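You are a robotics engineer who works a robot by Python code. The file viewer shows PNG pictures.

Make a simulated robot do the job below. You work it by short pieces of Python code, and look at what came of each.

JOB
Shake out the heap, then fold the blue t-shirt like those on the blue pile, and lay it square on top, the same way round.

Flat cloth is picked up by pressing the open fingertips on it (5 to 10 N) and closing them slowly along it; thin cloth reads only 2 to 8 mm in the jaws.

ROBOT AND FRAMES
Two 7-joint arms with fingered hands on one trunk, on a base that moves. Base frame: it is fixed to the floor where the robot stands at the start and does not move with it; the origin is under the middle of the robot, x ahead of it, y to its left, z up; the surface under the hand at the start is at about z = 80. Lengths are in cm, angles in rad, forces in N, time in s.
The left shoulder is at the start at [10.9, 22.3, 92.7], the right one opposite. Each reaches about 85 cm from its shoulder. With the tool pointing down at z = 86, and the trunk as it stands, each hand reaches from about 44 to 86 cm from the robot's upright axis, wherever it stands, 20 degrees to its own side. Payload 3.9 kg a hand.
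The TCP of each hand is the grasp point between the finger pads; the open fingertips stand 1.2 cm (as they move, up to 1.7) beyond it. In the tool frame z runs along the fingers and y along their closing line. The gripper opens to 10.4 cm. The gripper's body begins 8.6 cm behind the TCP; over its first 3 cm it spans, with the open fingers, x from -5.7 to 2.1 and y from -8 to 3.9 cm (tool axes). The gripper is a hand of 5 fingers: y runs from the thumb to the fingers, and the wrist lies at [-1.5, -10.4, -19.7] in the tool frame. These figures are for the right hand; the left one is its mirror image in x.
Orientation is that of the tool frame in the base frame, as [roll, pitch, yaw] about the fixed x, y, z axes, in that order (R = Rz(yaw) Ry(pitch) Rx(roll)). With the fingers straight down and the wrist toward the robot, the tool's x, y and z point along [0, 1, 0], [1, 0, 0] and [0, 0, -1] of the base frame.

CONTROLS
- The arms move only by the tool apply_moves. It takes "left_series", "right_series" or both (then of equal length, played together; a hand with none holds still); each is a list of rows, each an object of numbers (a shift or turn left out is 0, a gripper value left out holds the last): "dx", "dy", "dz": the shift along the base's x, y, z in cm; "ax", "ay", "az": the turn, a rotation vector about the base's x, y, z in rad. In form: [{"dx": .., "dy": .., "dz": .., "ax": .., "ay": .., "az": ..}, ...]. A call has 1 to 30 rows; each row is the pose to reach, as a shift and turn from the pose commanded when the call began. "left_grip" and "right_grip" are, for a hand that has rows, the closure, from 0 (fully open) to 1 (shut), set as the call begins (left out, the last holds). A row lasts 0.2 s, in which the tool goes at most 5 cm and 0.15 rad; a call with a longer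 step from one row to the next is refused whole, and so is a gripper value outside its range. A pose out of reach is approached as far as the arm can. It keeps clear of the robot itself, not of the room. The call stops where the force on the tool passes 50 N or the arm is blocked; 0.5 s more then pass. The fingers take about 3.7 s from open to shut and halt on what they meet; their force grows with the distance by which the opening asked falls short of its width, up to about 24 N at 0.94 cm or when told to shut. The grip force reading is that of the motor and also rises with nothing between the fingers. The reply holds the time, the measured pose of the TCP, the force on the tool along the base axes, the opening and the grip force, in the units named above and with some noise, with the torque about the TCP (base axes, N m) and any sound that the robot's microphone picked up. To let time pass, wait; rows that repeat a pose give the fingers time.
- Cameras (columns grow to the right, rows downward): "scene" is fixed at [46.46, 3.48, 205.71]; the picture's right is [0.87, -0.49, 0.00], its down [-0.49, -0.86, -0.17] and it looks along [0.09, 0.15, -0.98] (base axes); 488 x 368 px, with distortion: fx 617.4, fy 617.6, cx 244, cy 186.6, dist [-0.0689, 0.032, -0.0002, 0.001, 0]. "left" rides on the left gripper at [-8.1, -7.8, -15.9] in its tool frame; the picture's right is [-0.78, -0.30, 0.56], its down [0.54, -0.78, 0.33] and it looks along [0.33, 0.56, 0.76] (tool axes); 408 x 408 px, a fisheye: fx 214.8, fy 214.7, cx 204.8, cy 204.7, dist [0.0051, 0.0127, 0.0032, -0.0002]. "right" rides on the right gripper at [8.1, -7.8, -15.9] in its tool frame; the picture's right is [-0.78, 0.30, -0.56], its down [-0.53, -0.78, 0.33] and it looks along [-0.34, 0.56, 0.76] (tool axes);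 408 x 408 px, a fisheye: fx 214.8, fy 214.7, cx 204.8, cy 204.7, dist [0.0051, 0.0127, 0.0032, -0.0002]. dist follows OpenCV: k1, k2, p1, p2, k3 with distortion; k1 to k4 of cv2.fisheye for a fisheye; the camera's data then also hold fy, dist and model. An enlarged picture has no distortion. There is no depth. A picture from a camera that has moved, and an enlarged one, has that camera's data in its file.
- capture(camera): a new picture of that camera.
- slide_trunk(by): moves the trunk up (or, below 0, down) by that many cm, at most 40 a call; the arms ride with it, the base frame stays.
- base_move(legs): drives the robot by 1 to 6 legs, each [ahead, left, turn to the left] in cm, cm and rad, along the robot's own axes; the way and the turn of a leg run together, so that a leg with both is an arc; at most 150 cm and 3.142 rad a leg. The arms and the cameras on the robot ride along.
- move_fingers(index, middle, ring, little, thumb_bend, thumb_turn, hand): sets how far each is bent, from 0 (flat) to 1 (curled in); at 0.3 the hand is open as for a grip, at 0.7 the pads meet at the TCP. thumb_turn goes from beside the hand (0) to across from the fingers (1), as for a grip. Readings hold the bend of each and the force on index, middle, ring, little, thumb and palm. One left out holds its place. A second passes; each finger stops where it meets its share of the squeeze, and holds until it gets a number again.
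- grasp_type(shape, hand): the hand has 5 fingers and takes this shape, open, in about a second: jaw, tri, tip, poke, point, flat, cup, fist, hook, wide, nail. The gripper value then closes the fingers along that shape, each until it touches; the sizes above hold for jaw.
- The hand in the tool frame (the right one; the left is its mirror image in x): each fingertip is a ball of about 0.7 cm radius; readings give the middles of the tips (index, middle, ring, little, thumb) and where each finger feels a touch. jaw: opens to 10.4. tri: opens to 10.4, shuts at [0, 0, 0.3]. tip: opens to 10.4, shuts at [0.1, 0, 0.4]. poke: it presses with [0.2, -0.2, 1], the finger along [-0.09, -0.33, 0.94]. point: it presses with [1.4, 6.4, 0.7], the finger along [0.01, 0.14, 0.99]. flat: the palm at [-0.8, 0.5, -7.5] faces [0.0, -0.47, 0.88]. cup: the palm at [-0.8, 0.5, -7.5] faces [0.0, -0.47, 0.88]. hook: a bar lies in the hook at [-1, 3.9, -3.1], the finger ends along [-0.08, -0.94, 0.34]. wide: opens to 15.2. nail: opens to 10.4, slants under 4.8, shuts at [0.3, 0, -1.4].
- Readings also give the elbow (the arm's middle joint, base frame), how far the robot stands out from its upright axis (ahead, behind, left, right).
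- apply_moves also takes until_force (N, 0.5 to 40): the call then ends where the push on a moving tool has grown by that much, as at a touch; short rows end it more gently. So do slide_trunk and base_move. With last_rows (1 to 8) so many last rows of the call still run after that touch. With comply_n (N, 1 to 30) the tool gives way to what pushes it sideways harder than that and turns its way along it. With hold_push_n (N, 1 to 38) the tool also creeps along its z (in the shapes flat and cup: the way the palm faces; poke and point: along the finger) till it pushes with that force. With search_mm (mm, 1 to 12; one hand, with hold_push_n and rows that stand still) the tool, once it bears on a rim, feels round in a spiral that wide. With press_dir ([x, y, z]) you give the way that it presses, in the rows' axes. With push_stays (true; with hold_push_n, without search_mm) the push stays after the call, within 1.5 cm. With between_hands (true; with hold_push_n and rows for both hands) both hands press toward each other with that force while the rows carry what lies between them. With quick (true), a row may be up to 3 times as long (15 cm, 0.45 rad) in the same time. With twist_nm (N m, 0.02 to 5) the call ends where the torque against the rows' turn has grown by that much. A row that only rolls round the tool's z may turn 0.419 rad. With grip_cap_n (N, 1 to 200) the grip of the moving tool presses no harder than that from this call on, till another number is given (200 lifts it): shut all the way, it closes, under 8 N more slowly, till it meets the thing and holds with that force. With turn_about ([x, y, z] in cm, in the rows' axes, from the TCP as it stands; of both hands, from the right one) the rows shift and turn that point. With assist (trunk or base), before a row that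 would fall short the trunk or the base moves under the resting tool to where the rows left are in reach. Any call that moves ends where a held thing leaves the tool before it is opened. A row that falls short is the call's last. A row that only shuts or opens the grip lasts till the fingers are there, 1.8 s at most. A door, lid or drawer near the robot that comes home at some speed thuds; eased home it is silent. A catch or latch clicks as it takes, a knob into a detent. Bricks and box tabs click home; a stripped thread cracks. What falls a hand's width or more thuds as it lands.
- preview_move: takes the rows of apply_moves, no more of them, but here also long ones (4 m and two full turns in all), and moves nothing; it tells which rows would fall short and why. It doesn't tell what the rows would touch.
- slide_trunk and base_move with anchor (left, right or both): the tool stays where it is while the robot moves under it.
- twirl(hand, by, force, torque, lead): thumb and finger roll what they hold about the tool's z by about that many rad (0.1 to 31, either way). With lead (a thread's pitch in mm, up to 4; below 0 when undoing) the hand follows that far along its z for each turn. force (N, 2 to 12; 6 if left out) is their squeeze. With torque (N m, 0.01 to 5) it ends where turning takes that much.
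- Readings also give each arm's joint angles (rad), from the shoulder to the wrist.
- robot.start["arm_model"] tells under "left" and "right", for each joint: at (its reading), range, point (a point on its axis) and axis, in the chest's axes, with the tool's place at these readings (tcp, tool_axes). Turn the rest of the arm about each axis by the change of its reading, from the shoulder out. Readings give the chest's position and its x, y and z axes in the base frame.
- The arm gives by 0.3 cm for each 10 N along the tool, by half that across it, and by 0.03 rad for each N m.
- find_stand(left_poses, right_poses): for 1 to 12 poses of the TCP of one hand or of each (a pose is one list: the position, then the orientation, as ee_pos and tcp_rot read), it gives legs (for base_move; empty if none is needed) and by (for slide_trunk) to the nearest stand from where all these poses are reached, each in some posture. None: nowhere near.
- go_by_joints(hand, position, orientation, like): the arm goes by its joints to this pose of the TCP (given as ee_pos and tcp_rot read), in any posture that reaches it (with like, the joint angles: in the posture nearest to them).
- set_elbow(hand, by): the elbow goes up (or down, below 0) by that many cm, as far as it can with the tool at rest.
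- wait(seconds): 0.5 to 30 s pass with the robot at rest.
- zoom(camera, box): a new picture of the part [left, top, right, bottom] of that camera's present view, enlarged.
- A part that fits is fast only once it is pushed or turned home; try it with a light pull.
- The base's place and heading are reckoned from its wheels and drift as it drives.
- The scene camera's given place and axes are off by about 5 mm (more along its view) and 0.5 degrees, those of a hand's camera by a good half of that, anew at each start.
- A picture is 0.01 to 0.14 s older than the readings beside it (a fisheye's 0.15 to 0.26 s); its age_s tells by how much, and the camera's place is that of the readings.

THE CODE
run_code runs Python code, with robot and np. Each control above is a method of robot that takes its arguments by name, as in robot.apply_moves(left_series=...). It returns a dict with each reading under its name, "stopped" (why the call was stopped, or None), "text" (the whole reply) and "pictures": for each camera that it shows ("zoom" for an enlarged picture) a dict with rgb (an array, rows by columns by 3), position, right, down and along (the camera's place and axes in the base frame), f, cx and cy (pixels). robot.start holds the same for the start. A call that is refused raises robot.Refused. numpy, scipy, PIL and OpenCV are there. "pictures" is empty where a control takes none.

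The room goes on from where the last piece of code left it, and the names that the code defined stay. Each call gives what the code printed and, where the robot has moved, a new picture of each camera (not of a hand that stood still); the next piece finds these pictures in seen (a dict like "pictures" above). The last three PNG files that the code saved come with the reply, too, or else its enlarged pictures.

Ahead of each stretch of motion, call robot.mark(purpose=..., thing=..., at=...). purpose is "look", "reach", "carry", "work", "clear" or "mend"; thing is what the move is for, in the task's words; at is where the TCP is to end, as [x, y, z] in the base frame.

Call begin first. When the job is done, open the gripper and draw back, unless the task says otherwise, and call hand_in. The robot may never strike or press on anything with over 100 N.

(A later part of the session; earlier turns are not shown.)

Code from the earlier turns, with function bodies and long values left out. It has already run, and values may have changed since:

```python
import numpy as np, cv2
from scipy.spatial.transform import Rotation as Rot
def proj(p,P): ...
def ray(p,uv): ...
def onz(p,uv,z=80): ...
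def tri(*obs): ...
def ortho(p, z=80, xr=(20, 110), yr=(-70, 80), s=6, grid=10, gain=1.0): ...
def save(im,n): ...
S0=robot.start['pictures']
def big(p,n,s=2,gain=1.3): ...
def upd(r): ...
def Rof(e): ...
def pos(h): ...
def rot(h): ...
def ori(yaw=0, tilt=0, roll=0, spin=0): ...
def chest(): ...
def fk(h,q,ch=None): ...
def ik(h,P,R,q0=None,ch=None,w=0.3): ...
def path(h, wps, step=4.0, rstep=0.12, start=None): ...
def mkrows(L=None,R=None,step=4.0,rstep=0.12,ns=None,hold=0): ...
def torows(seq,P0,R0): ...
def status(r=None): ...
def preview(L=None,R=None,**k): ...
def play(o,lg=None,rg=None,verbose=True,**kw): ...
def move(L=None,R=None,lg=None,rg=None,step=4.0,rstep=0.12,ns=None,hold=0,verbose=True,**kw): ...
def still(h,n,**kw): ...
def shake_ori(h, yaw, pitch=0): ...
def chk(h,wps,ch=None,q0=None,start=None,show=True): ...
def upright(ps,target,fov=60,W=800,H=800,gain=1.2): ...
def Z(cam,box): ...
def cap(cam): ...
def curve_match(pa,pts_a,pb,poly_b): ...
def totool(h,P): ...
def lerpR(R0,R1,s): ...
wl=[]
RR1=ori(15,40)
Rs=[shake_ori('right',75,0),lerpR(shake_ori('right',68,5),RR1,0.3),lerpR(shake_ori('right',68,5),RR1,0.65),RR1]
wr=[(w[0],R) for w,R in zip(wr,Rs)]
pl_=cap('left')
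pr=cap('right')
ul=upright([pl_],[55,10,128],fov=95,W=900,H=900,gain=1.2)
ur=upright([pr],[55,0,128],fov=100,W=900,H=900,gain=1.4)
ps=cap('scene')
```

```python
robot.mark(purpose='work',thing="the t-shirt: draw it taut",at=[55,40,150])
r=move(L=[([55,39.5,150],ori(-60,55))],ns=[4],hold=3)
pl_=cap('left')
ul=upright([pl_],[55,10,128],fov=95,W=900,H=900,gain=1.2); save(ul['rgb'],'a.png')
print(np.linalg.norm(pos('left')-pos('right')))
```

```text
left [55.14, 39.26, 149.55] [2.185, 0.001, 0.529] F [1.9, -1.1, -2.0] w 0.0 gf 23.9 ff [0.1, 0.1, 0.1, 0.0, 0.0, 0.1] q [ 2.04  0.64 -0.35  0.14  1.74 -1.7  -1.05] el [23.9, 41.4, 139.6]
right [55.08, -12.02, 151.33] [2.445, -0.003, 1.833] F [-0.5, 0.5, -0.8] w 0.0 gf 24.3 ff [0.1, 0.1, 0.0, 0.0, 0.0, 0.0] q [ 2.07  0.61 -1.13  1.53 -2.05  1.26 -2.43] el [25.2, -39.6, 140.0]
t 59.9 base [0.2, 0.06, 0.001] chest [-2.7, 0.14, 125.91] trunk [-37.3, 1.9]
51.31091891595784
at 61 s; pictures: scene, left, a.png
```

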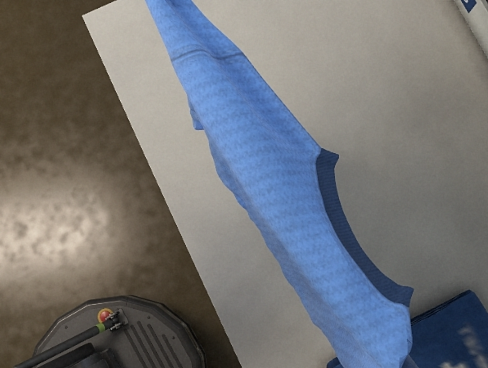

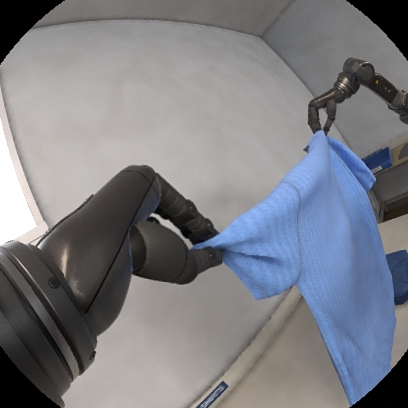

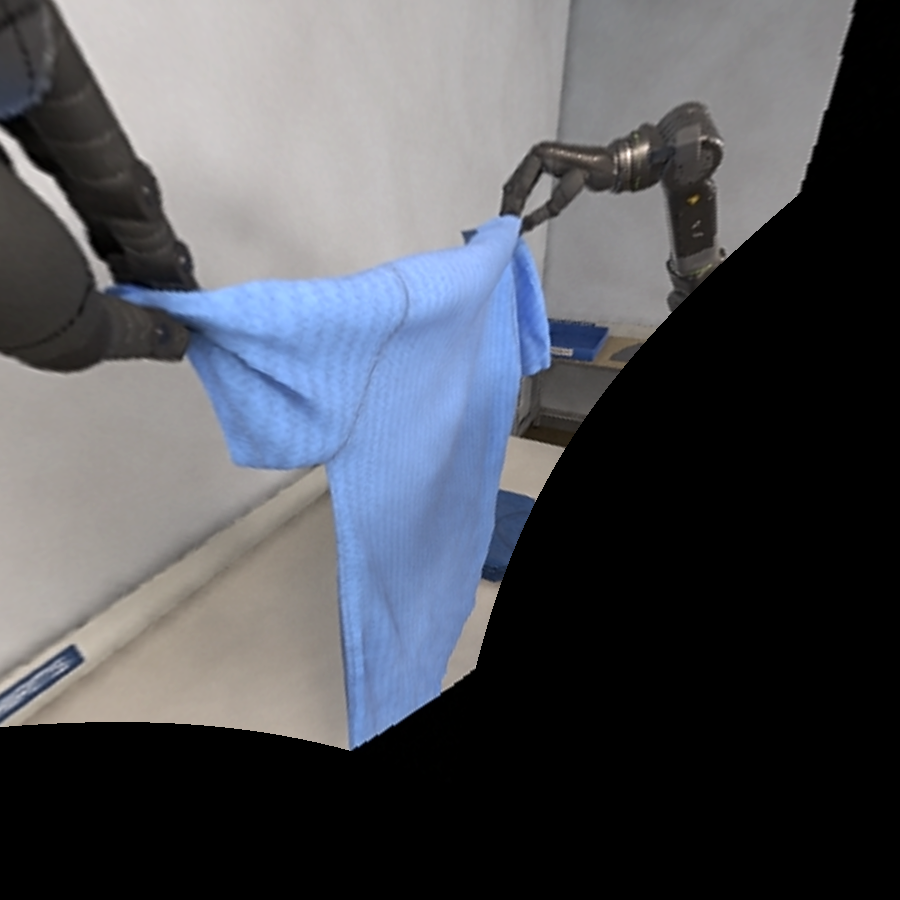

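```python
pr=cap('right'); ps=cap('scene')
zr=Z('right',[0,290,118,408])
ur=upright([pr,zr],[55,0,105],fov=70,W=900,H=900,gain=1.3); save(ur['rgb'],'b.png')
def onx(p,uv,x):
    d=ray(p,uv); o=np.asarray(p['position']); t=(x-o[0])/d[:,0]; return np.round(o+d*t[:,None],1)
print('armpit A',onx(ul,[(327,464),(351,748),(232,463)],55))
for z in (86,90,94): print(z,onz(ps,[(196,129),(300,303)],z))
b=Z('scene',[150,80,350,330]); big(b,'a.png')
c=Z('scene',[0,250,250,368]); big(c,'c.png',gain=1.5)
```

```text
armpit A [[ 55.   31.9 138.5]
 [ 55.   35.3 109.6]
 [ 55.   38.5 142.3]]
86 [[54.39 36.92 86.  ]
 [55.11 -2.95 86.  ]]
90 [[54.12 35.8  90.  ]
 [54.82 -2.73 90.  ]]
94 [[53.86 34.69 94.  ]
 [54.53 -2.52 94.  ]]
at 62 s; pictures: b.png, a.png, c.png
```

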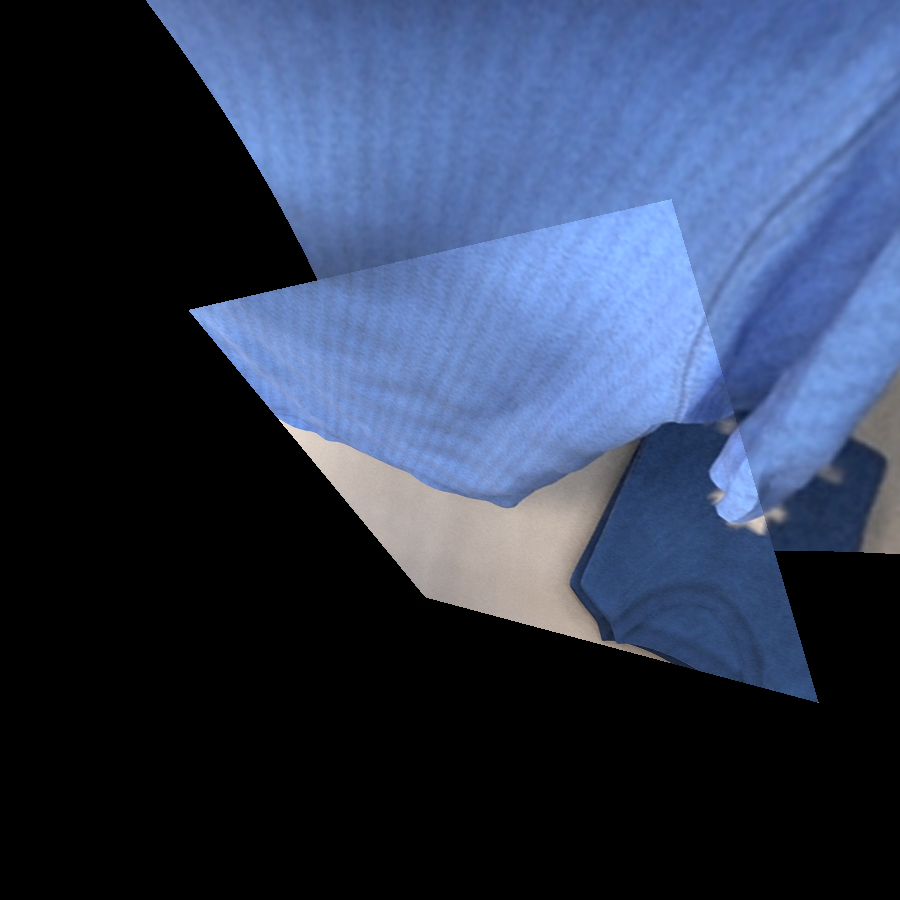

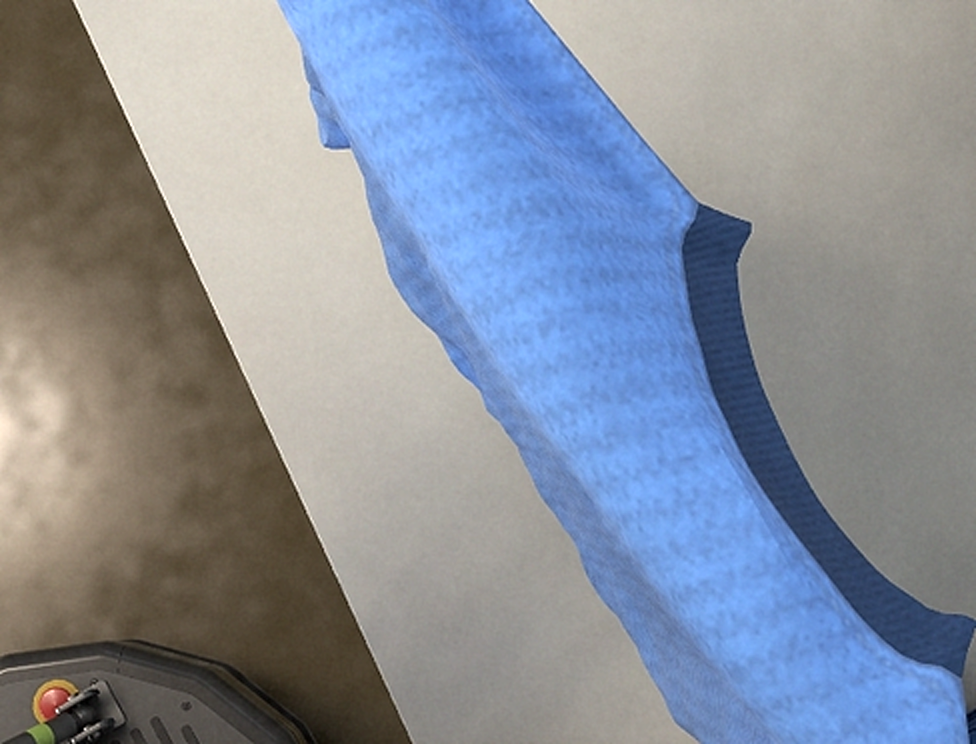

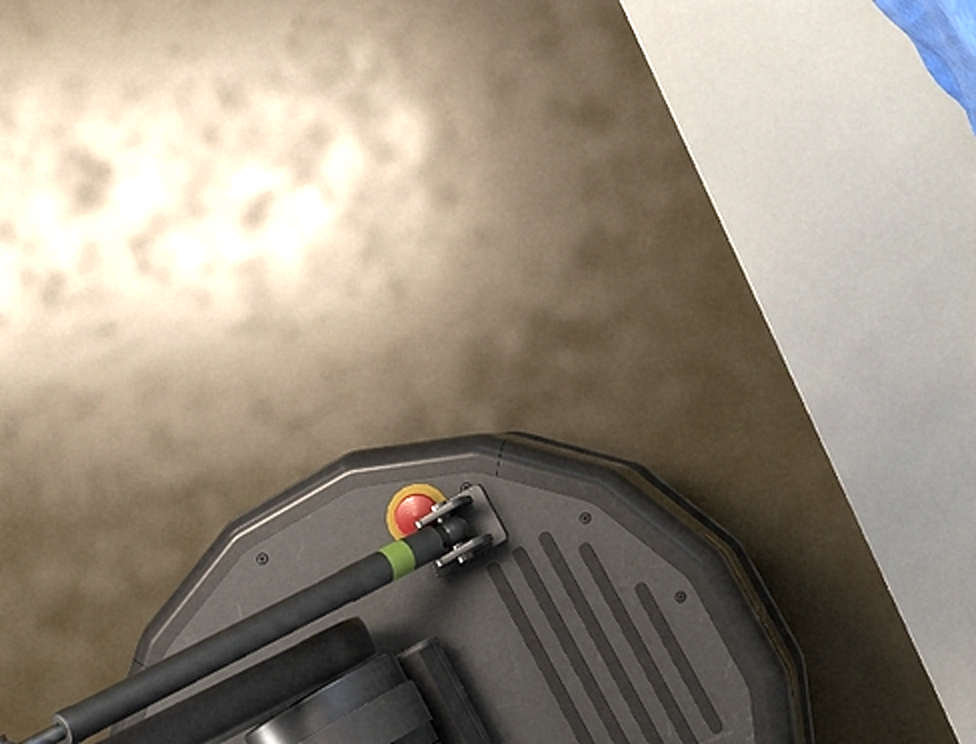

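```python
for x in (53,55,57): print(onx(ur,[(512,505),(283,422)],x))
print(curve_match(ur,[(283,422),(350,448),(430,487)],b,np.array([(350,150),(385,270),(480,385),(540,490),(585,575),(680,725)])/2))
print('base rim',onz(c,np.array([(805,660),(750,545),(650,465),(520,432)])/2,20))
print('table edge',onz(S0['scene'],[(82,16),(241,367)],80), onz(ps,[(82,16),(241,367)],80))
CH0=(np.array([7.41,0.12,94.0]),np.array(robot.start['chest axes']).T)
q0L=np.array(robot.start['left_joint angles']); q0R=np.array(robot.start['right_joint angles'])
for x in (75,80,85,90):
  for t in (10,25,40):
    _,e1,_=ik('left',np.array([x,34,82]),ori(-30,t),q0L,CH0,0.05); _,e2,_=ik('right',np.array([x,-17,82]),ori(0,t),q0R,CH0,0.05)
    print(x,t,round(e1,1),round(e2,1))
```

```text
[[ 53.   -7.  104. ]
 [ 53.   18.2  97.2]]
[[55.  -6.8 97.1]
 [55.  21.5 89.4]]
[[57.  -6.6 90.2]
 [57.  24.9 81.7]]
[(array([54.24, 20.26, 92.38]), [0.01, 0.01]), (array([54.82, 12.13, 92.01]), [0.02, 0.02]), (array([54.79,  2.38, 90.94]), [0.05, 0.05])]
base rim [[28.42 -5.58 20.  ]
 [28.89  3.96 20.  ]
 [25.09 13.03 20.  ]
 [17.56 20.18 20.  ]]
table edge [[45.31 73.59 80.  ]
 [39.08 -8.29 80.  ]] [[45.31 73.59 80.  ]
 [39.08 -8.29 80.  ]]
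75 10 0.0 0.0
75 25 0.0 0.0
75 40 0.0 0.4
80 10 0.0 0.0
80 25 0.0 0.0
80 40 0.0 0.2
85 10 2.2 0.0
85 25 0.2 0.0
85 40 0.0 0.0
90 10 5.5 2.0
90 25 3.5 0.0
90 40 2.3 0.0
at 62 s; pictures: none, as the robot has not moved
```

```python
def reachx(h,y,R,q0,ch,z=82):
    for x in np.arange(96,60,-1.):
        q,e,er=ik(h,np.array([x,y,z]),R,q0,ch,0.05)
        if e<0.1 and q[3]>0.45: return x,q.round(2)
for y in (22,26,30,34):
    print(y,[reachx('left',y,ori(yw,25),q0L,CH0)[0] for yw in (-15,-30,-45)],[reachx('right',y-51.5,ori(0,t),q0R,CH0)[0] for t in (10,25,35)])
```

```text
22 [np.float64(89.0), np.float64(87.0), np.float64(83.0)] [np.float64(85.0), np.float64(90.0), np.float64(92.0)]
26 [np.float64(89.0), np.float64(86.0), np.float64(82.0)] [np.float64(86.0), np.float64(90.0), np.float64(92.0)]
30 [np.float64(88.0), np.float64(85.0), np.float64(80.0)] [np.float64(86.0), np.float64(90.0), np.float64(93.0)]
34 [np.float64(87.0), np.float64(83.0), np.float64(79.0)] [np.float64(86.0), np.float64(90.0), np.float64(92.0)]
at 62 s; pictures: none, as the robot has not moved
```

```python
robot.mark(purpose='carry',thing="the t-shirt, to the free part of the table",at=[52,58,148])
r=upd(robot.base_move(legs=[[0,30,0]])); status(r)
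wl=[([52,57.5,147],ori(-35,50))]; wr=[([52,7,148],ori(10,45))]
chk('left',wl);chk('right',wr)
r=move(L=wl,R=wr,ns=[6])
robot.mark(purpose='work',thing="the t-shirt: shake it out",at=[52,57.5,147])
offs=[(2,0,6),(-2,0,-3),(2,0,6),(-2,0,-3),(0,0,0),(0,0,0),(0,0,0)]
rows=[dict(dx=float(a),dy=0.,dz=float(c)) for a,_,c in offs]
print(robot.preview_move(left_series=rows,right_series=rows)['text'])
```

```text
left [55.35, 69.54, 149.53] [2.185, 0.002, 0.529] F [2.1, -1.1, -2.1] w 0.0 gf 24.5 ff [0.0, 0.0, 0.0, 0.0, 0.0, 0.0] q [ 2.04  0.65 -0.35  0.14  1.74 -1.7  -1.05] el [24.2, 71.6, 139.6]
right [55.31, 18.21, 151.39] [2.44, 0.001, 1.833] F [-0.5, 0.5, -0.7] w 0.0 gf 23.6 ff [0.0, 0.0, 0.0, 0.1, 0.1, 0.0] q [ 2.07  0.61 -1.13  1.54 -2.05  1.26 -2.43] el [25.5, -9.5, 139.9]
t 64.9 base [0.42, 30.18, -0.001] chest [-2.44, 30.31, 125.91] trunk [-37.3, 1.8]
left 0 q [ 1.42  0.86 -0.32  1.62  1.45 -1.18 -0.01] err 0.0 0.0 elbow [ 23.  77. 124.] wrist [ 35.  71. 152.]
right 0 q [ 1.97  0.96 -1.09  1.82 -2.07  1.2  -2.4 ] err 0.0 0.0 elbow [ 20. -18. 135.] wrist [ 31.   2. 155.]
left [51.94, 57.36, 147.06] [2.265, -0.003, 0.964] F [1.2, -1.2, -1.7] w 0.0 gf 24.3 ff [0.1, 0.0, 0.0, 0.0, 0.0, 0.1] q [ 1.42  0.88 -0.33  1.63  1.45 -1.18  0.  ] el [22.8, 77.2, 124.6]
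right [51.96, 6.87, 148.02] [2.354, -0.001, 1.747] F [-0.3, 0.3, -0.6] w 0.0 gf 24.0 ff [0.1, 0.0, 0.0, 0.0, 0.0, 0.1] q [ 1.97  0.96 -1.08  1.83 -2.07  1.2  -2.4 ] el [19.6, -18.1, 134.6]
t 68.3 base [0.42, 30.18, -0.001] chest [-2.51, 30.13, 125.92] trunk [-37.3, 1.8]
every row is in reach
left fingertips at the last pose, as now bent (base frame): [[52.2, 56.5, 147.1], [53.1, 57.6, 147.2], [53.5, 59.6, 147.0], [53.7, 61.3, 147.9], [51.7, 57.7, 145.9]]
right fingertips at the last pose, as now bent (base frame): [[52.6, 7.6, 148.0], [52.6, 5.7, 147.8], [52.5, 4.3, 147.9], [52.0, 2.6, 148.9], [51.7, 6.9, 147.1]]
at 69 s; pictures: scene, right, left
```

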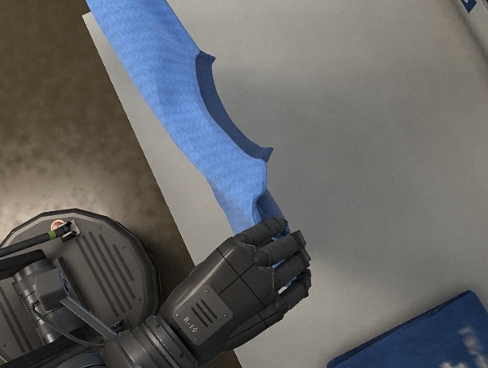

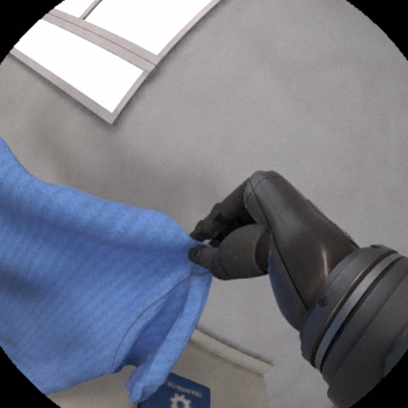

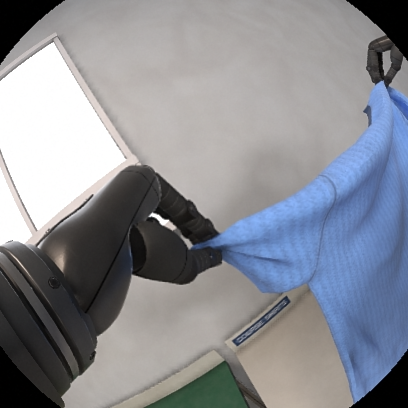

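```python
offs=[(4,8),(4,8),(-2,-3),(-2,-3),(4,8),(4,8),(-2,-3),(-2,-3),(0,0),(0,0),(0,0),(0,0)]
rows=[dict(dx=float(a),dy=0.,dz=float(c)) for a,c in offs]
r=upd(robot.apply_moves(left_series=rows,right_series=rows,quick=True)); status(r)
```

```text
left [51.96, 57.33, 147.03] [2.271, -0.001, 0.961] F [1.3, -1.0, -1.5] w 0.0 gf 23.9 ff [0.1, 0.0, 0.0, 0.0, 0.0, 0.0] q [ 1.43  0.88 -0.34  1.63  1.46 -1.18  0.01] el [22.8, 77.2, 124.7]
right [51.97, 6.91, 147.96] [2.354, -0.001, 1.748] F [-0.4, -0.1, -0.5] w 0.0 gf 23.9 ff [0.0, 0.0, 0.0, 0.2, 0.1, 0.0] q [ 1.97  0.96 -1.08  1.83 -2.07  1.2  -2.4 ] el [19.6, -18.1, 134.6]
t 74.0 base [0.42, 30.18, -0.001] chest [-2.53, 30.13, 125.94] trunk [-37.3, 1.8]
at 74 s; pictures: scene
```

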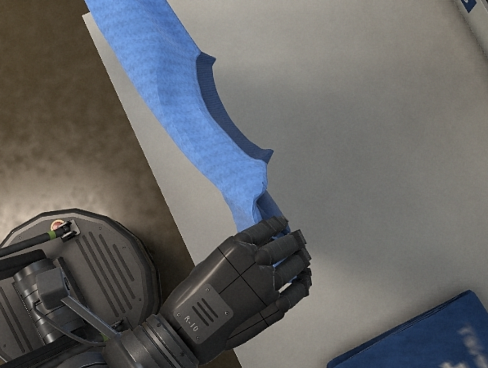

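```python
wl=[([38.5,57.7,146],ori(-25,28))]; wr=[([37,7,147],ori(5,28))]
ql=chk('left',wl);qr=chk('right',wr); preview(L=wl,R=wr)
CHb=(CH0[0]+[0.2,30.1,0],CH0[1])
for h,w,q in (('left',wl,ql),('right',wr,qr)):
    for s in np.linspace(0,1,7)[1:]:
        c=np.array([-2.5,30.1,125.9])*(1-s)+CHb[0]*s; C=Rot.from_euler('y',0.36*s).as_matrix()
        q,e,er=ik(h,np.array(w[0][0])-[0,0,31.8*s],w[0][1],q,(c,C))
    print(h,q.round(2),e,er,fk(h,q,CHb)[2].round(0)[[3,5]])
```

```text
left 0 q [ 1.74  0.98 -0.46  1.84  1.52 -1.72  0.4 ] err 0.0 0.0 elbow [ 19.  79. 131.] wrist [ 22.  67. 159.]
right 0 q [ 2.23  0.97 -1.03  1.98 -1.71  1.74 -2.25] err 0.0 0.0 elbow [ 16. -18. 139.] wrist [ 19.   4. 160.]
preview 4 rows: every row is in reach
left fingertips at the last pose, as now bent (base frame): [[38.8, 56.9, 145.8], [39.6, 58.2, 145.9], [39.6, 60.2, 146.0], [39.9, 61.8, 147.1], [37.8, 58.1, 145.1]]
right fingertips at the last pose, as now bent (base frame): [[37.6, 7.7, 146.8], [37.5, 5.8, 146.8], [37.3, 4.3, 146.9], [36.9, 2.7, 148.1], [36.5, 7.0, 146.3]]
left [ 2.22  1.   -0.31  1.95  1.68 -1.94  0.59] 0.0004484551371721549 1.0056340410747889e-05 [[ 28.  80. 100.]
 [ 22.  67. 127.]]
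right [ 2.7   0.95 -0.84  2.05 -1.52  1.98 -2.13] 0.000648583931112013 2.0611080941735126e-05 [[ 25. -18. 108.]
 [ 19.   4. 128.]]
at 78 s; pictures: scene
```

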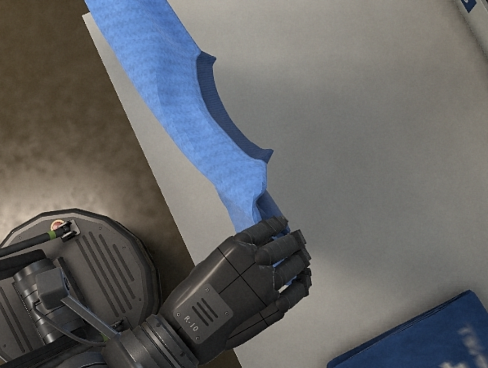

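```python
robot.mark(purpose='carry',thing="the t-shirt: lay it flat, face down",at=[100,57.5,82])
wl=[([39,57.7,146],ori(-25,38)),([39,57.7,143],None)]; wr=[([37,7,147],ori(5,38)),([37,7,144],None)]
r=move(L=wl,R=wr,ns=[7,2],hold=2)
r=upd(robot.slide_trunk(by=-31)); status(r)
```

```text
left [38.99, 57.68, 142.98] [2.478, 0.001, 1.13] F [0.7, -1.2, -0.8] w 0.0 gf 23.9 ff [0.1, 0.0, 0.1, 0.1, 0.1, 0.0] q [ 1.45  1.16 -0.31  2.05  1.52 -1.43  0.42] el [15.2, 82.1, 126.2]
right [37.03, 7.01, 143.99] [2.478, 0.0, 1.658] F [-0.2, 0.3, -0.6] w 0.0 gf 24.0 ff [0.0, 0.0, 0.1, 0.0, 0.0, 0.1] q [ 2.14  1.11 -1.    2.22 -1.84  1.6  -2.15] el [14.4, -20.8, 135.5]
t 80.7 base [0.42, 30.18, -0.001] chest [-2.65, 30.12, 125.89] trunk [-37.3, 1.8]
left [38.97, 57.7, 111.99] [2.478, 0.003, 1.131] F [0.6, -1.1, -1.0] w 0.0 gf 24.1 ff [0.1, 0.1, 0.0, 0.0, 0.1, 0.0] q [ 2.07  1.15 -0.18  2.1   1.69 -1.71  0.58] el [25.1, 82.2, 94.9]
right [37.02, 7.03, 113.1] [2.478, -0.001, 1.657] F [0.1, 0.4, -0.6] w 0.0 gf 24.3 ff [0.0, 0.0, 0.0, 0.0, 0.0, 0.0] q [ 2.56  0.95 -0.6   2.22 -1.63  2.01 -2.09] el [27.1, -18.3, 104.2]
t 85.5 base [0.41, 30.18, -0.001] chest [8.14, 30.13, 92.78] trunk [-6.3, 32.8]
at 86 s; pictures: scene, right, left
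```

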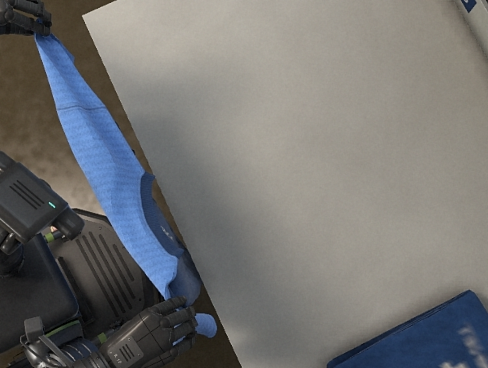

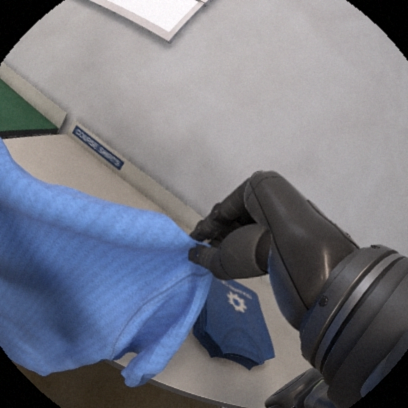

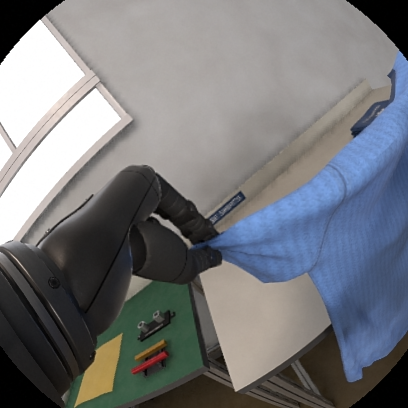

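```python
b=Z('scene',[120,160,230,345]); big(b,'b.png',gain=1.6)
pl_=cap('left'); pr=cap('right')
z=Z('left',[230,310,408,408])
ul=upright([pl_,z],[45,45,60],fov=90,W=900,H=900,gain=1.8); save(ul['rgb'],'a.png')
z=Z('right',[20,330,260,408])
ur=upright([pr,z],[45,10,60],fov=90,W=900,H=900,gain=2.2); save(ur['rgb'],'c.png')
print(ul['position'],ur['position'])
```

```text
[ 21.26  57.12 119.74] [ 20.43  13.72 120.86]
at 87 s; pictures: b.png, a.png, c.png
```

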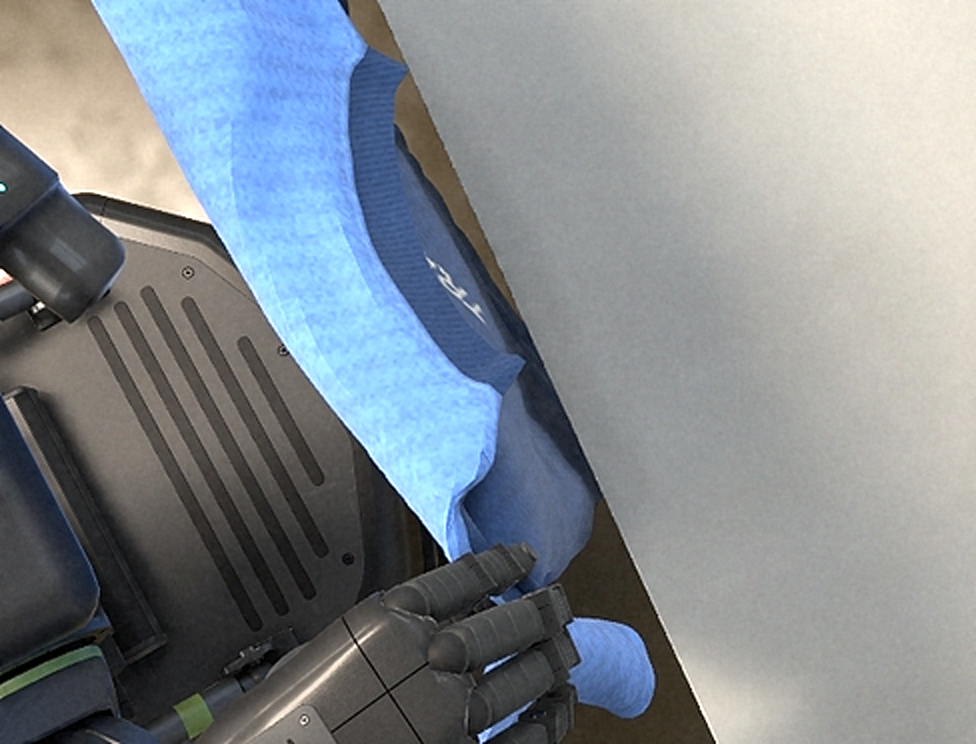

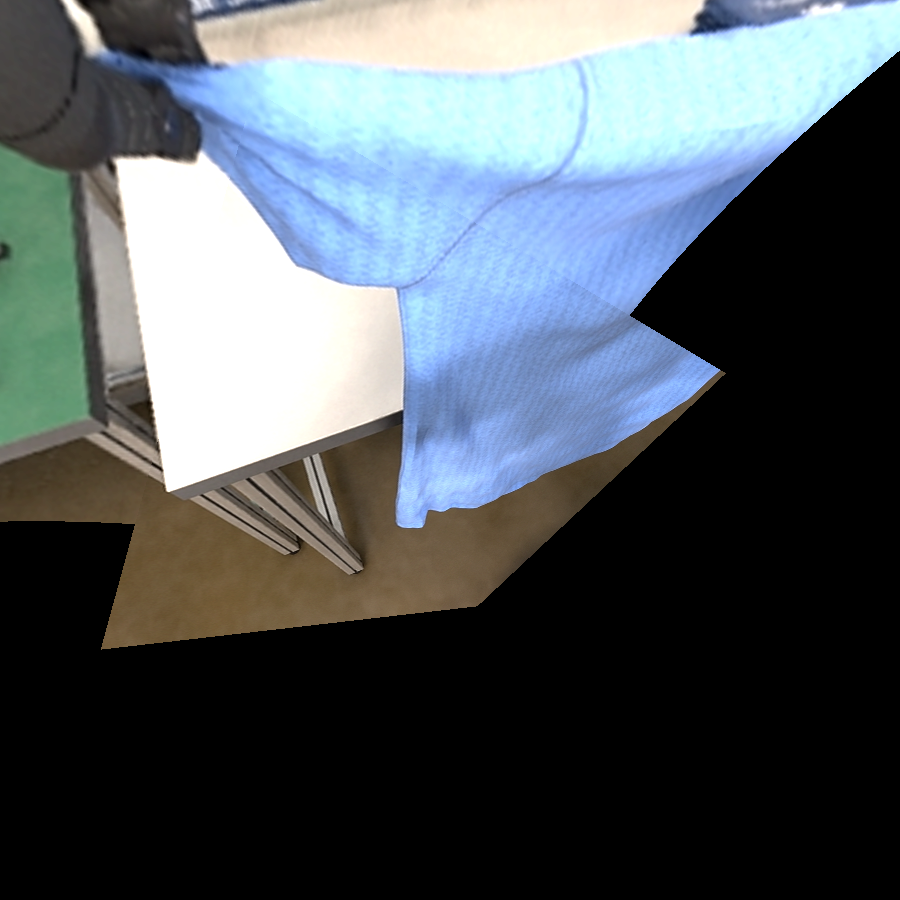

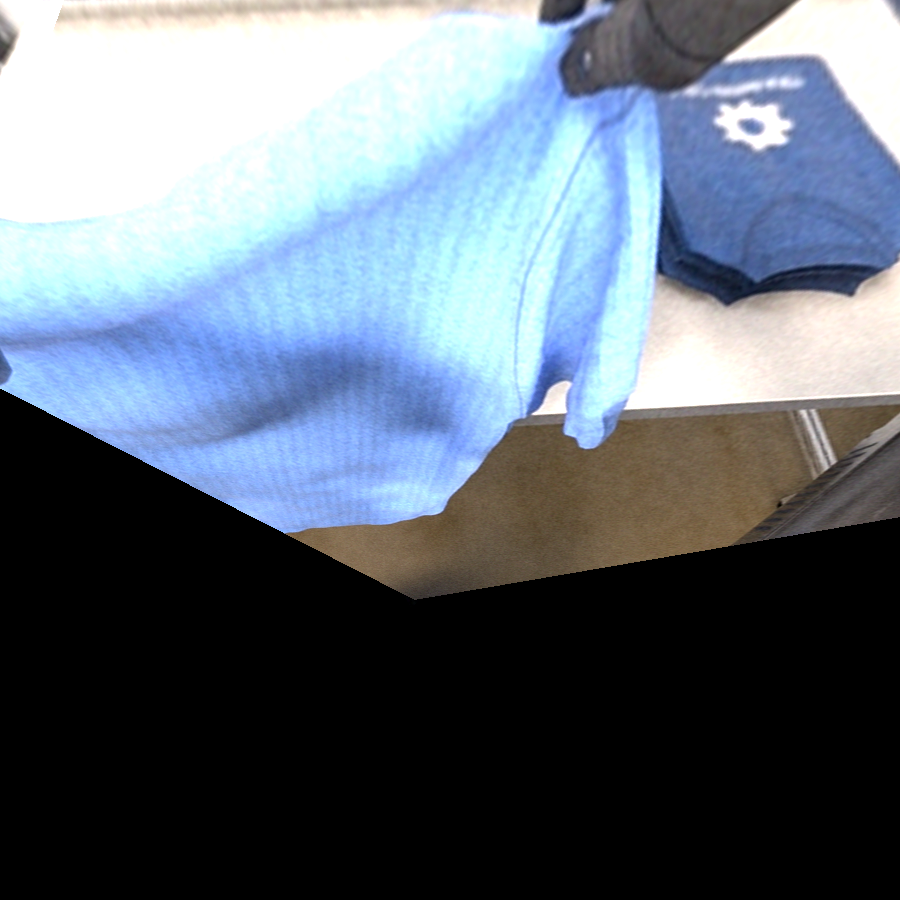

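```python
print('chest front',onz(cap('scene'),[(78,300),(80,330)],98))
wl=[([72,57.7,106],ori(-18,28))]; wr=[([72,7,107],ori(0,25))]
chk('left',wl);chk('right',wr)
r=move(L=wl,R=wr,ns=[12])
r=upd(robot.base_move(legs=[[15,0,0]])); status(r)
```

```text
chest front [[21.12 16.99 98.  ]
 [19.09 12.3  98.  ]]
left 0 q [ 2.01  0.68 -0.64  1.3   1.11 -1.38  0.11] err 0.0 0.0 elbow [38. 72. 95.] wrist [ 55.  65. 119.]
right 0 q [ 2.22  0.61 -1.01  1.35 -2.2   1.46 -2.55] err 0.0 0.0 elbow [ 38. -10. 100.] wrist [ 54.   6. 120.]
left [72.03, 57.71, 105.99] [2.651, -0.006, 1.262] F [-0.2, -0.9, -0.7] w 0.0 gf 24.1 ff [0.0, 0.0, 0.0, 0.0, 0.0, 0.0] q [ 2.    0.67 -0.62  1.32  1.08 -1.4   0.12] el [37.9, 71.9, 94.4]
right [71.98, 6.97, 106.96] [2.705, 0.0, 1.574] F [-0.4, 0.8, -0.5] w 0.0 gf 24.2 ff [0.0, 0.0, 0.0, 0.0, 0.0, 0.0] q [ 2.27  0.65 -1.1   1.38 -2.13  1.42 -2.52] el [37.2, -10.6, 101.0]
t 90.1 base [0.41, 30.18, -0.001] chest [8.33, 30.12, 92.81] trunk [-6.3, 32.8]
left [87.01, 57.91, 105.96] [2.651, -0.006, 1.263] F [0.0, -0.9, -0.7] w 0.0 gf 23.2 ff [0.0, 0.1, 0.0, 0.0, 0.1, 0.1] q [ 2.    0.67 -0.62  1.33  1.08 -1.4   0.12] el [52.8, 72.1, 94.4]
right [87.06, 7.19, 106.9] [2.705, 0.0, 1.574] F [-0.5, 0.2, -0.3] w 0.0 gf 24.0 ff [0.0, 0.1, 0.1, 0.1, 0.0, 0.1] q [ 2.27  0.65 -1.1   1.38 -2.14  1.42 -2.52] el [52.2, -10.4, 100.9]
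t 92.5 base [15.15, 29.87, -0.001] chest [23.36, 30.24, 92.8] trunk [-6.3, 32.8]
at 93 s; pictures: scene, right, left
```

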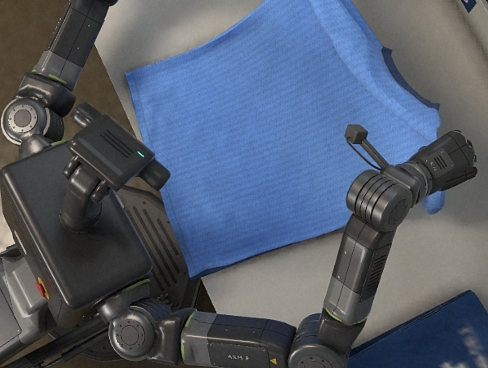

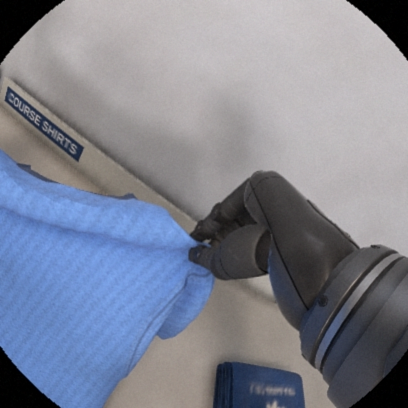

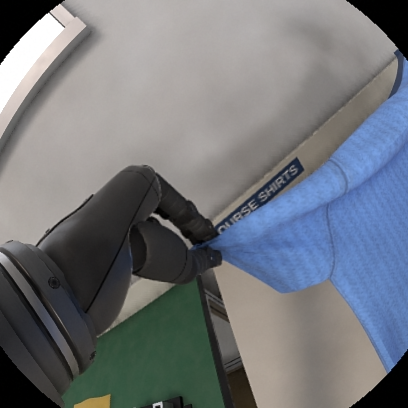

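```python
ps=cap('scene')
save(ortho(ps,z=80.3,xr=(30,120),yr=(-20,75),s=9),'a.png')
b=Z('scene',[340,20,488,230]); big(b,'b.png')
pr=cap('right'); z=Z('right',[90,180,250,370])
ur=upright([pr,z],[85,10,95],fov=70,W=900,H=900,gain=1.3); save(ur['rgb'],'c.png')
```

```text
at 95 s; pictures: a.png, b.png, c.png
```

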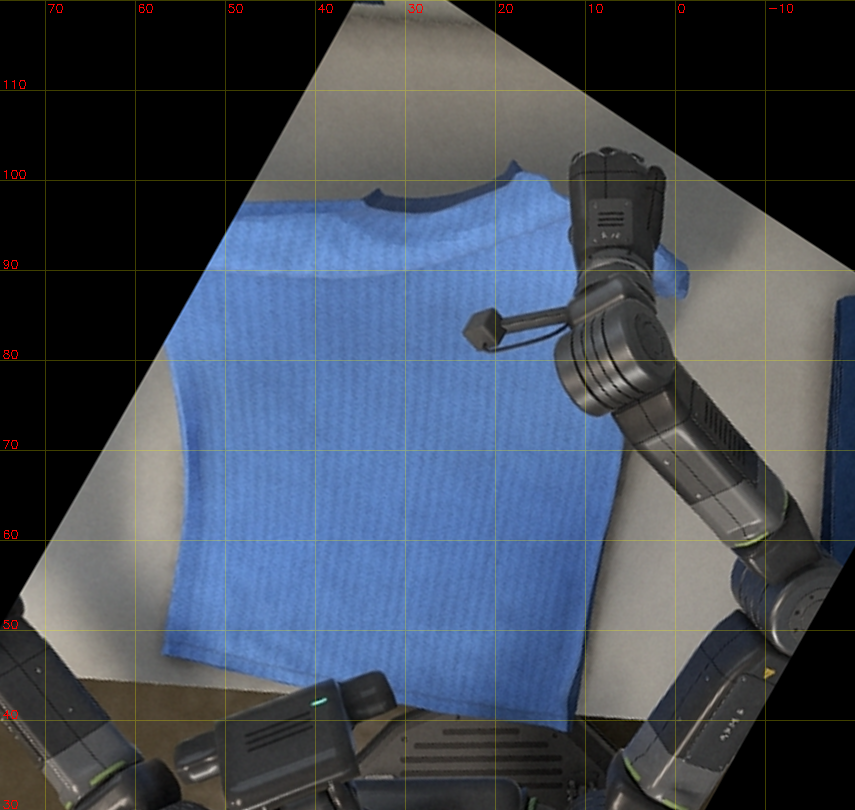

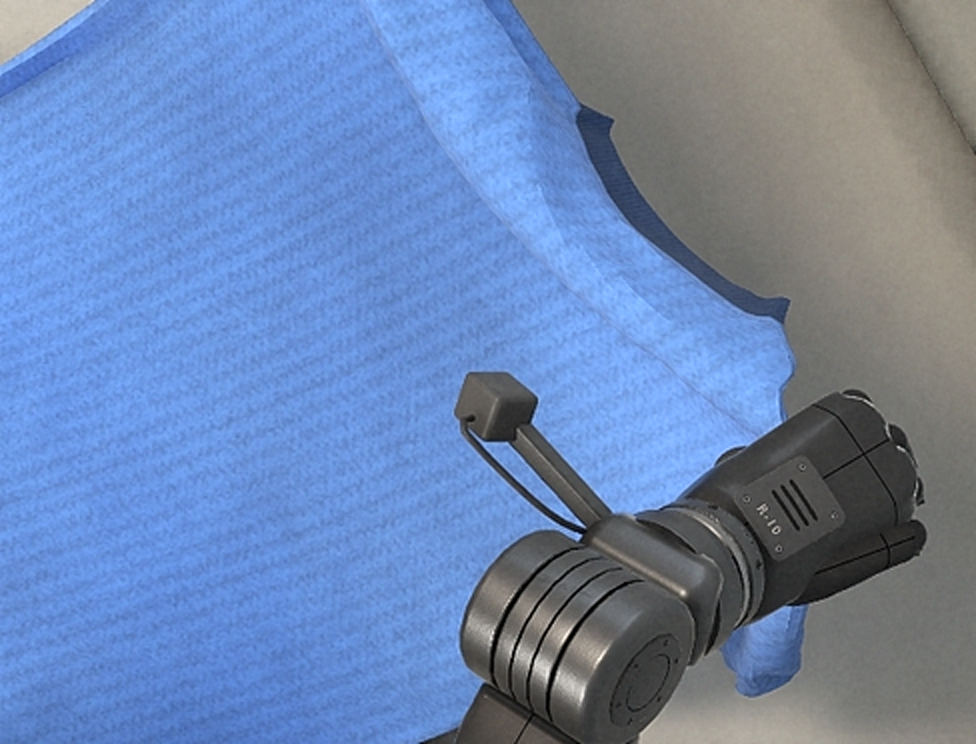

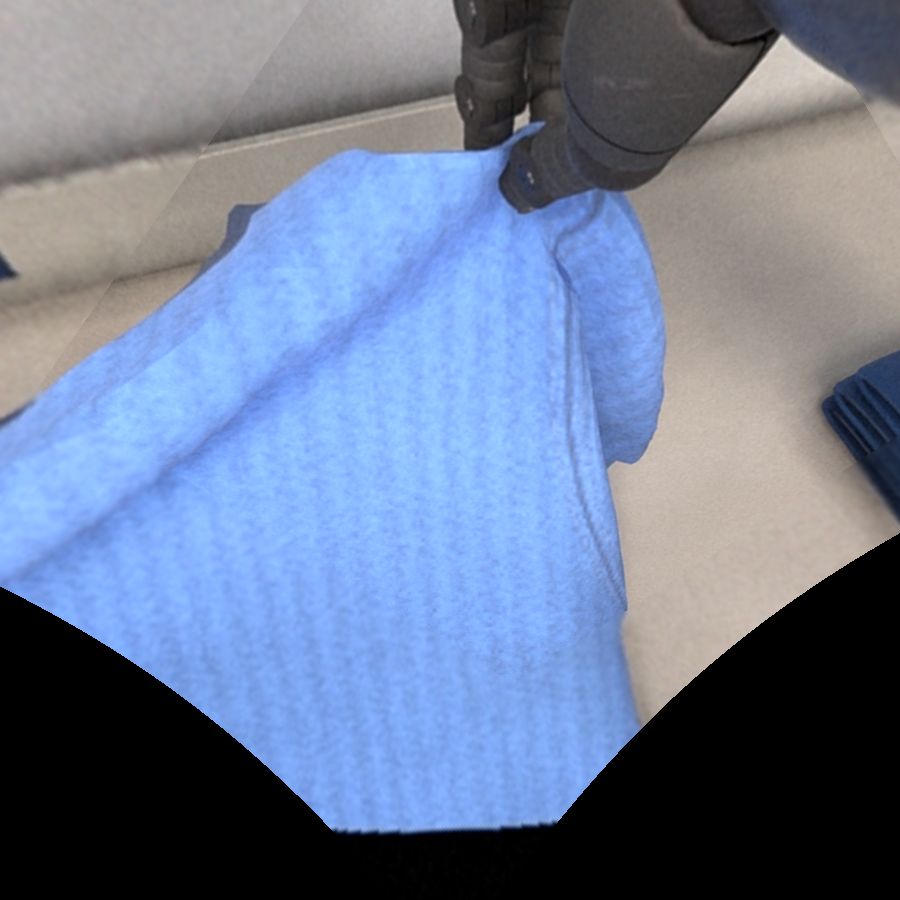

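```python
wl=[([90,52.5,100],ori(-18,28)),([94,55,94],None),([98,59,89],ori(-18,28))]
wr=[([91,1.5,101],ori(0,25)),([95,3.5,94],None),([99.5,7.5,89],ori(0,25))]
chk('left',wl);chk('right',wr)
r=move(L=wl,R=wr,ns=[5,5,5],hold=1)
ps=cap('scene')
save(ortho(ps,z=80.3,xr=(30,120),yr=(-20,75),s=9),'a.png')
b=Z('scene',[350,0,488,230]); big(b,'b.png')
```

```text
left 0 q [ 1.87  0.61 -0.67  1.38  0.99 -1.28  0.21] err 0.0 0.0 elbow [54. 70. 91.] wrist [ 73.  60. 113.]
left 1 q [ 1.77  0.61 -0.67  1.26  1.   -1.12  0.09] err 0.0 0.0 elbow [54. 70. 88.] wrist [ 77.  62. 107.]
left 2 q [ 1.73  0.58 -0.65  1.04  1.07 -0.99 -0.13] err 0.0 0.0 elbow [54. 69. 87.] wrist [ 81.  66. 102.]
right 0 q [ 2.14  0.73 -1.11  1.31 -2.14  1.24 -2.62] err 0.0 0.0 elbow [ 52. -13.  97.] wrist [ 73.   0. 114.]
right 1 q [ 2.02  0.68 -1.15  1.27 -2.24  1.1  -2.56] err 0.0 0.0 elbow [ 53. -11.  94.] wrist [ 77.   2. 107.]
right 2 q [ 1.97  0.53 -1.19  1.09 -2.32  0.98 -2.52] err 0.0 0.0 elbow [56. -7. 93.] wrist [ 82.   6. 102.]
left [98.03, 58.96, 88.96] [2.655, 0.002, 1.254] F [0.1, -1.2, -0.6] w 0.0 gf 24.3 ff [0.0, 0.0, 0.0, 0.0, 0.0, 0.1] q [ 1.73  0.58 -0.63  1.05  1.05 -1.   -0.13] el [54.4, 69.5, 86.8]
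right [99.39, 7.55, 88.98] [2.705, 0.0, 1.574] F [-0.4, 0.4, -0.2] w 0.0 gf 23.9 ff [0.0, 0.0, 0.1, 0.0, 0.1, 0.0] q [ 1.97  0.54 -1.2   1.12 -2.31  0.99 -2.52] el [55.8, -7.3, 92.7]
t 98.7 base [15.15, 29.87, -0.001] chest [23.44, 30.23, 92.78] trunk [-6.3, 32.8]
  | the left forearm leant on something, up to 4 N
at 99 s; pictures: scene, right, left, a.png, b.png
```

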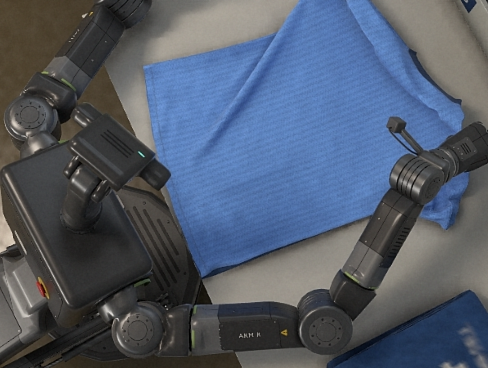

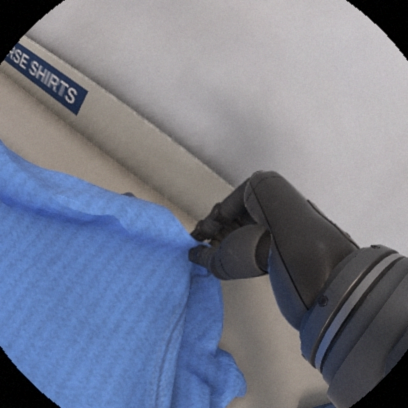

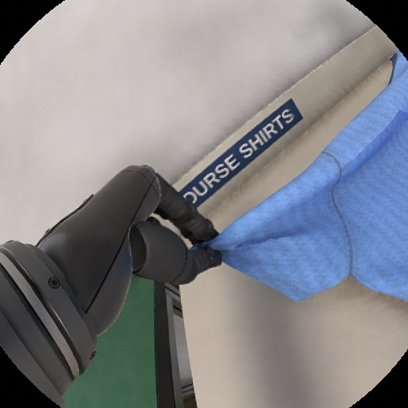

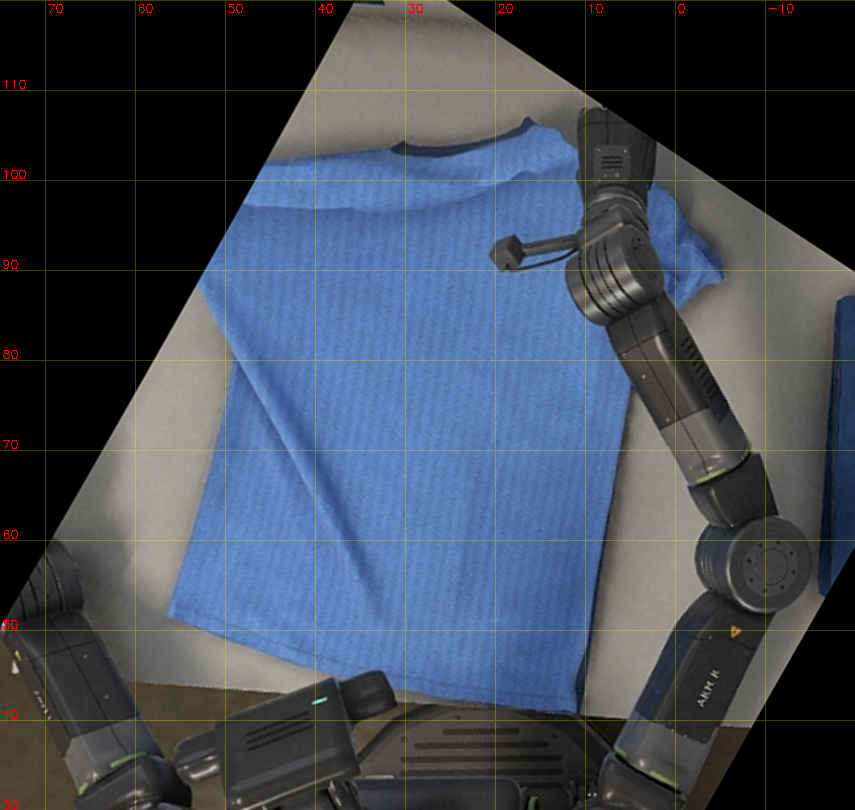

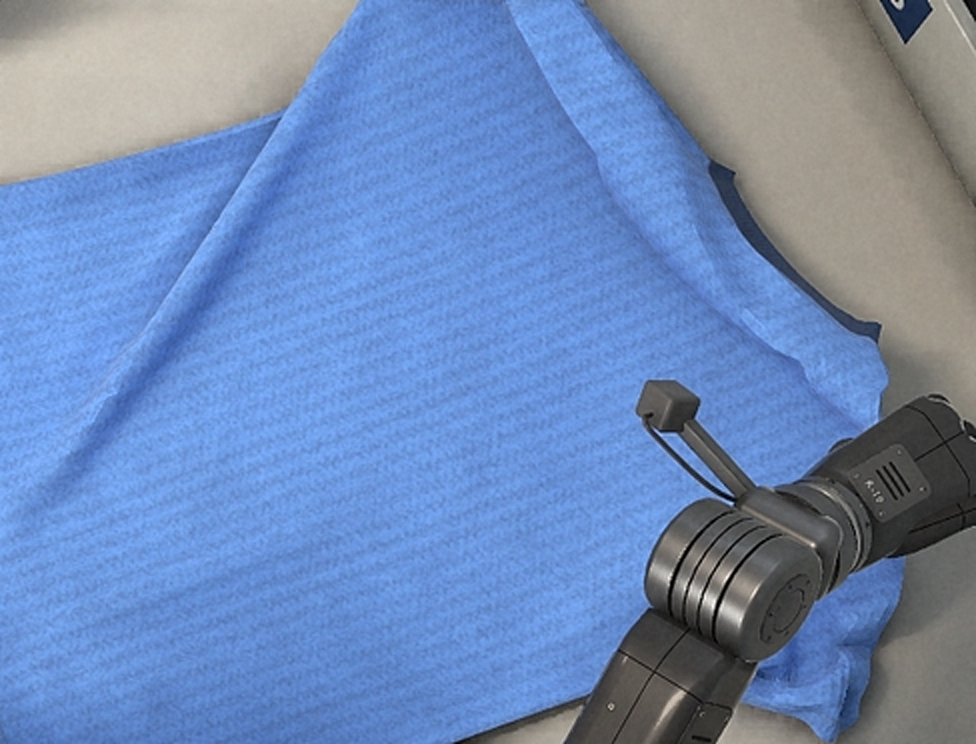

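```python
robot.mark(purpose='mend',thing="left elbow, clear of the table",at=pos('left').tolist())
r=upd(robot.set_elbow(hand='left',by=12)); status(r); print(r['text'].split('\n')[-1])
z=Z('left',[310,30,408,200]); pl_=cap('left')
ul=upright([pl_,z],[101,30,85],fov=60,W=900,H=700,gain=1.2); save(ul['rgb'],'a.png')
b=Z('scene',[390,20,488,140]); big(b,'b.png')
```

```text
left [98.08, 59.01, 88.96] [2.653, 0.002, 1.256] F [-0.1, -1.3, -0.8] w 0.0 gf 24.4 ff [0.1, 0.1, 0.0, 0.0, 0.0, 0.0] q [ 2.27  0.73 -1.84  1.05  1.84 -0.51 -0.04] el [51.1, 73.0, 99.1]
right [99.44, 7.51, 88.97] [2.707, 0.0, 1.574] F [-0.6, 0.3, -0.2] w 0.0 gf 24.3 ff [0.1, 0.0, 0.1, 0.0, 0.1, 0.0] q [ 1.97  0.54 -1.2   1.11 -2.31  0.99 -2.52] el [55.8, -7.3, 92.7]
t 101.1 base [15.15, 29.87, -0.001] chest [23.44, 30.25, 92.8] trunk [-6.3, 32.8]
chest axes: [[0.9274, 0.0017, -0.3741], [-0.002, 1.0, -0.0004], [0.3741, 0.0011, 0.9274]]
at 102 s; pictures: scene, a.png, b.png
```

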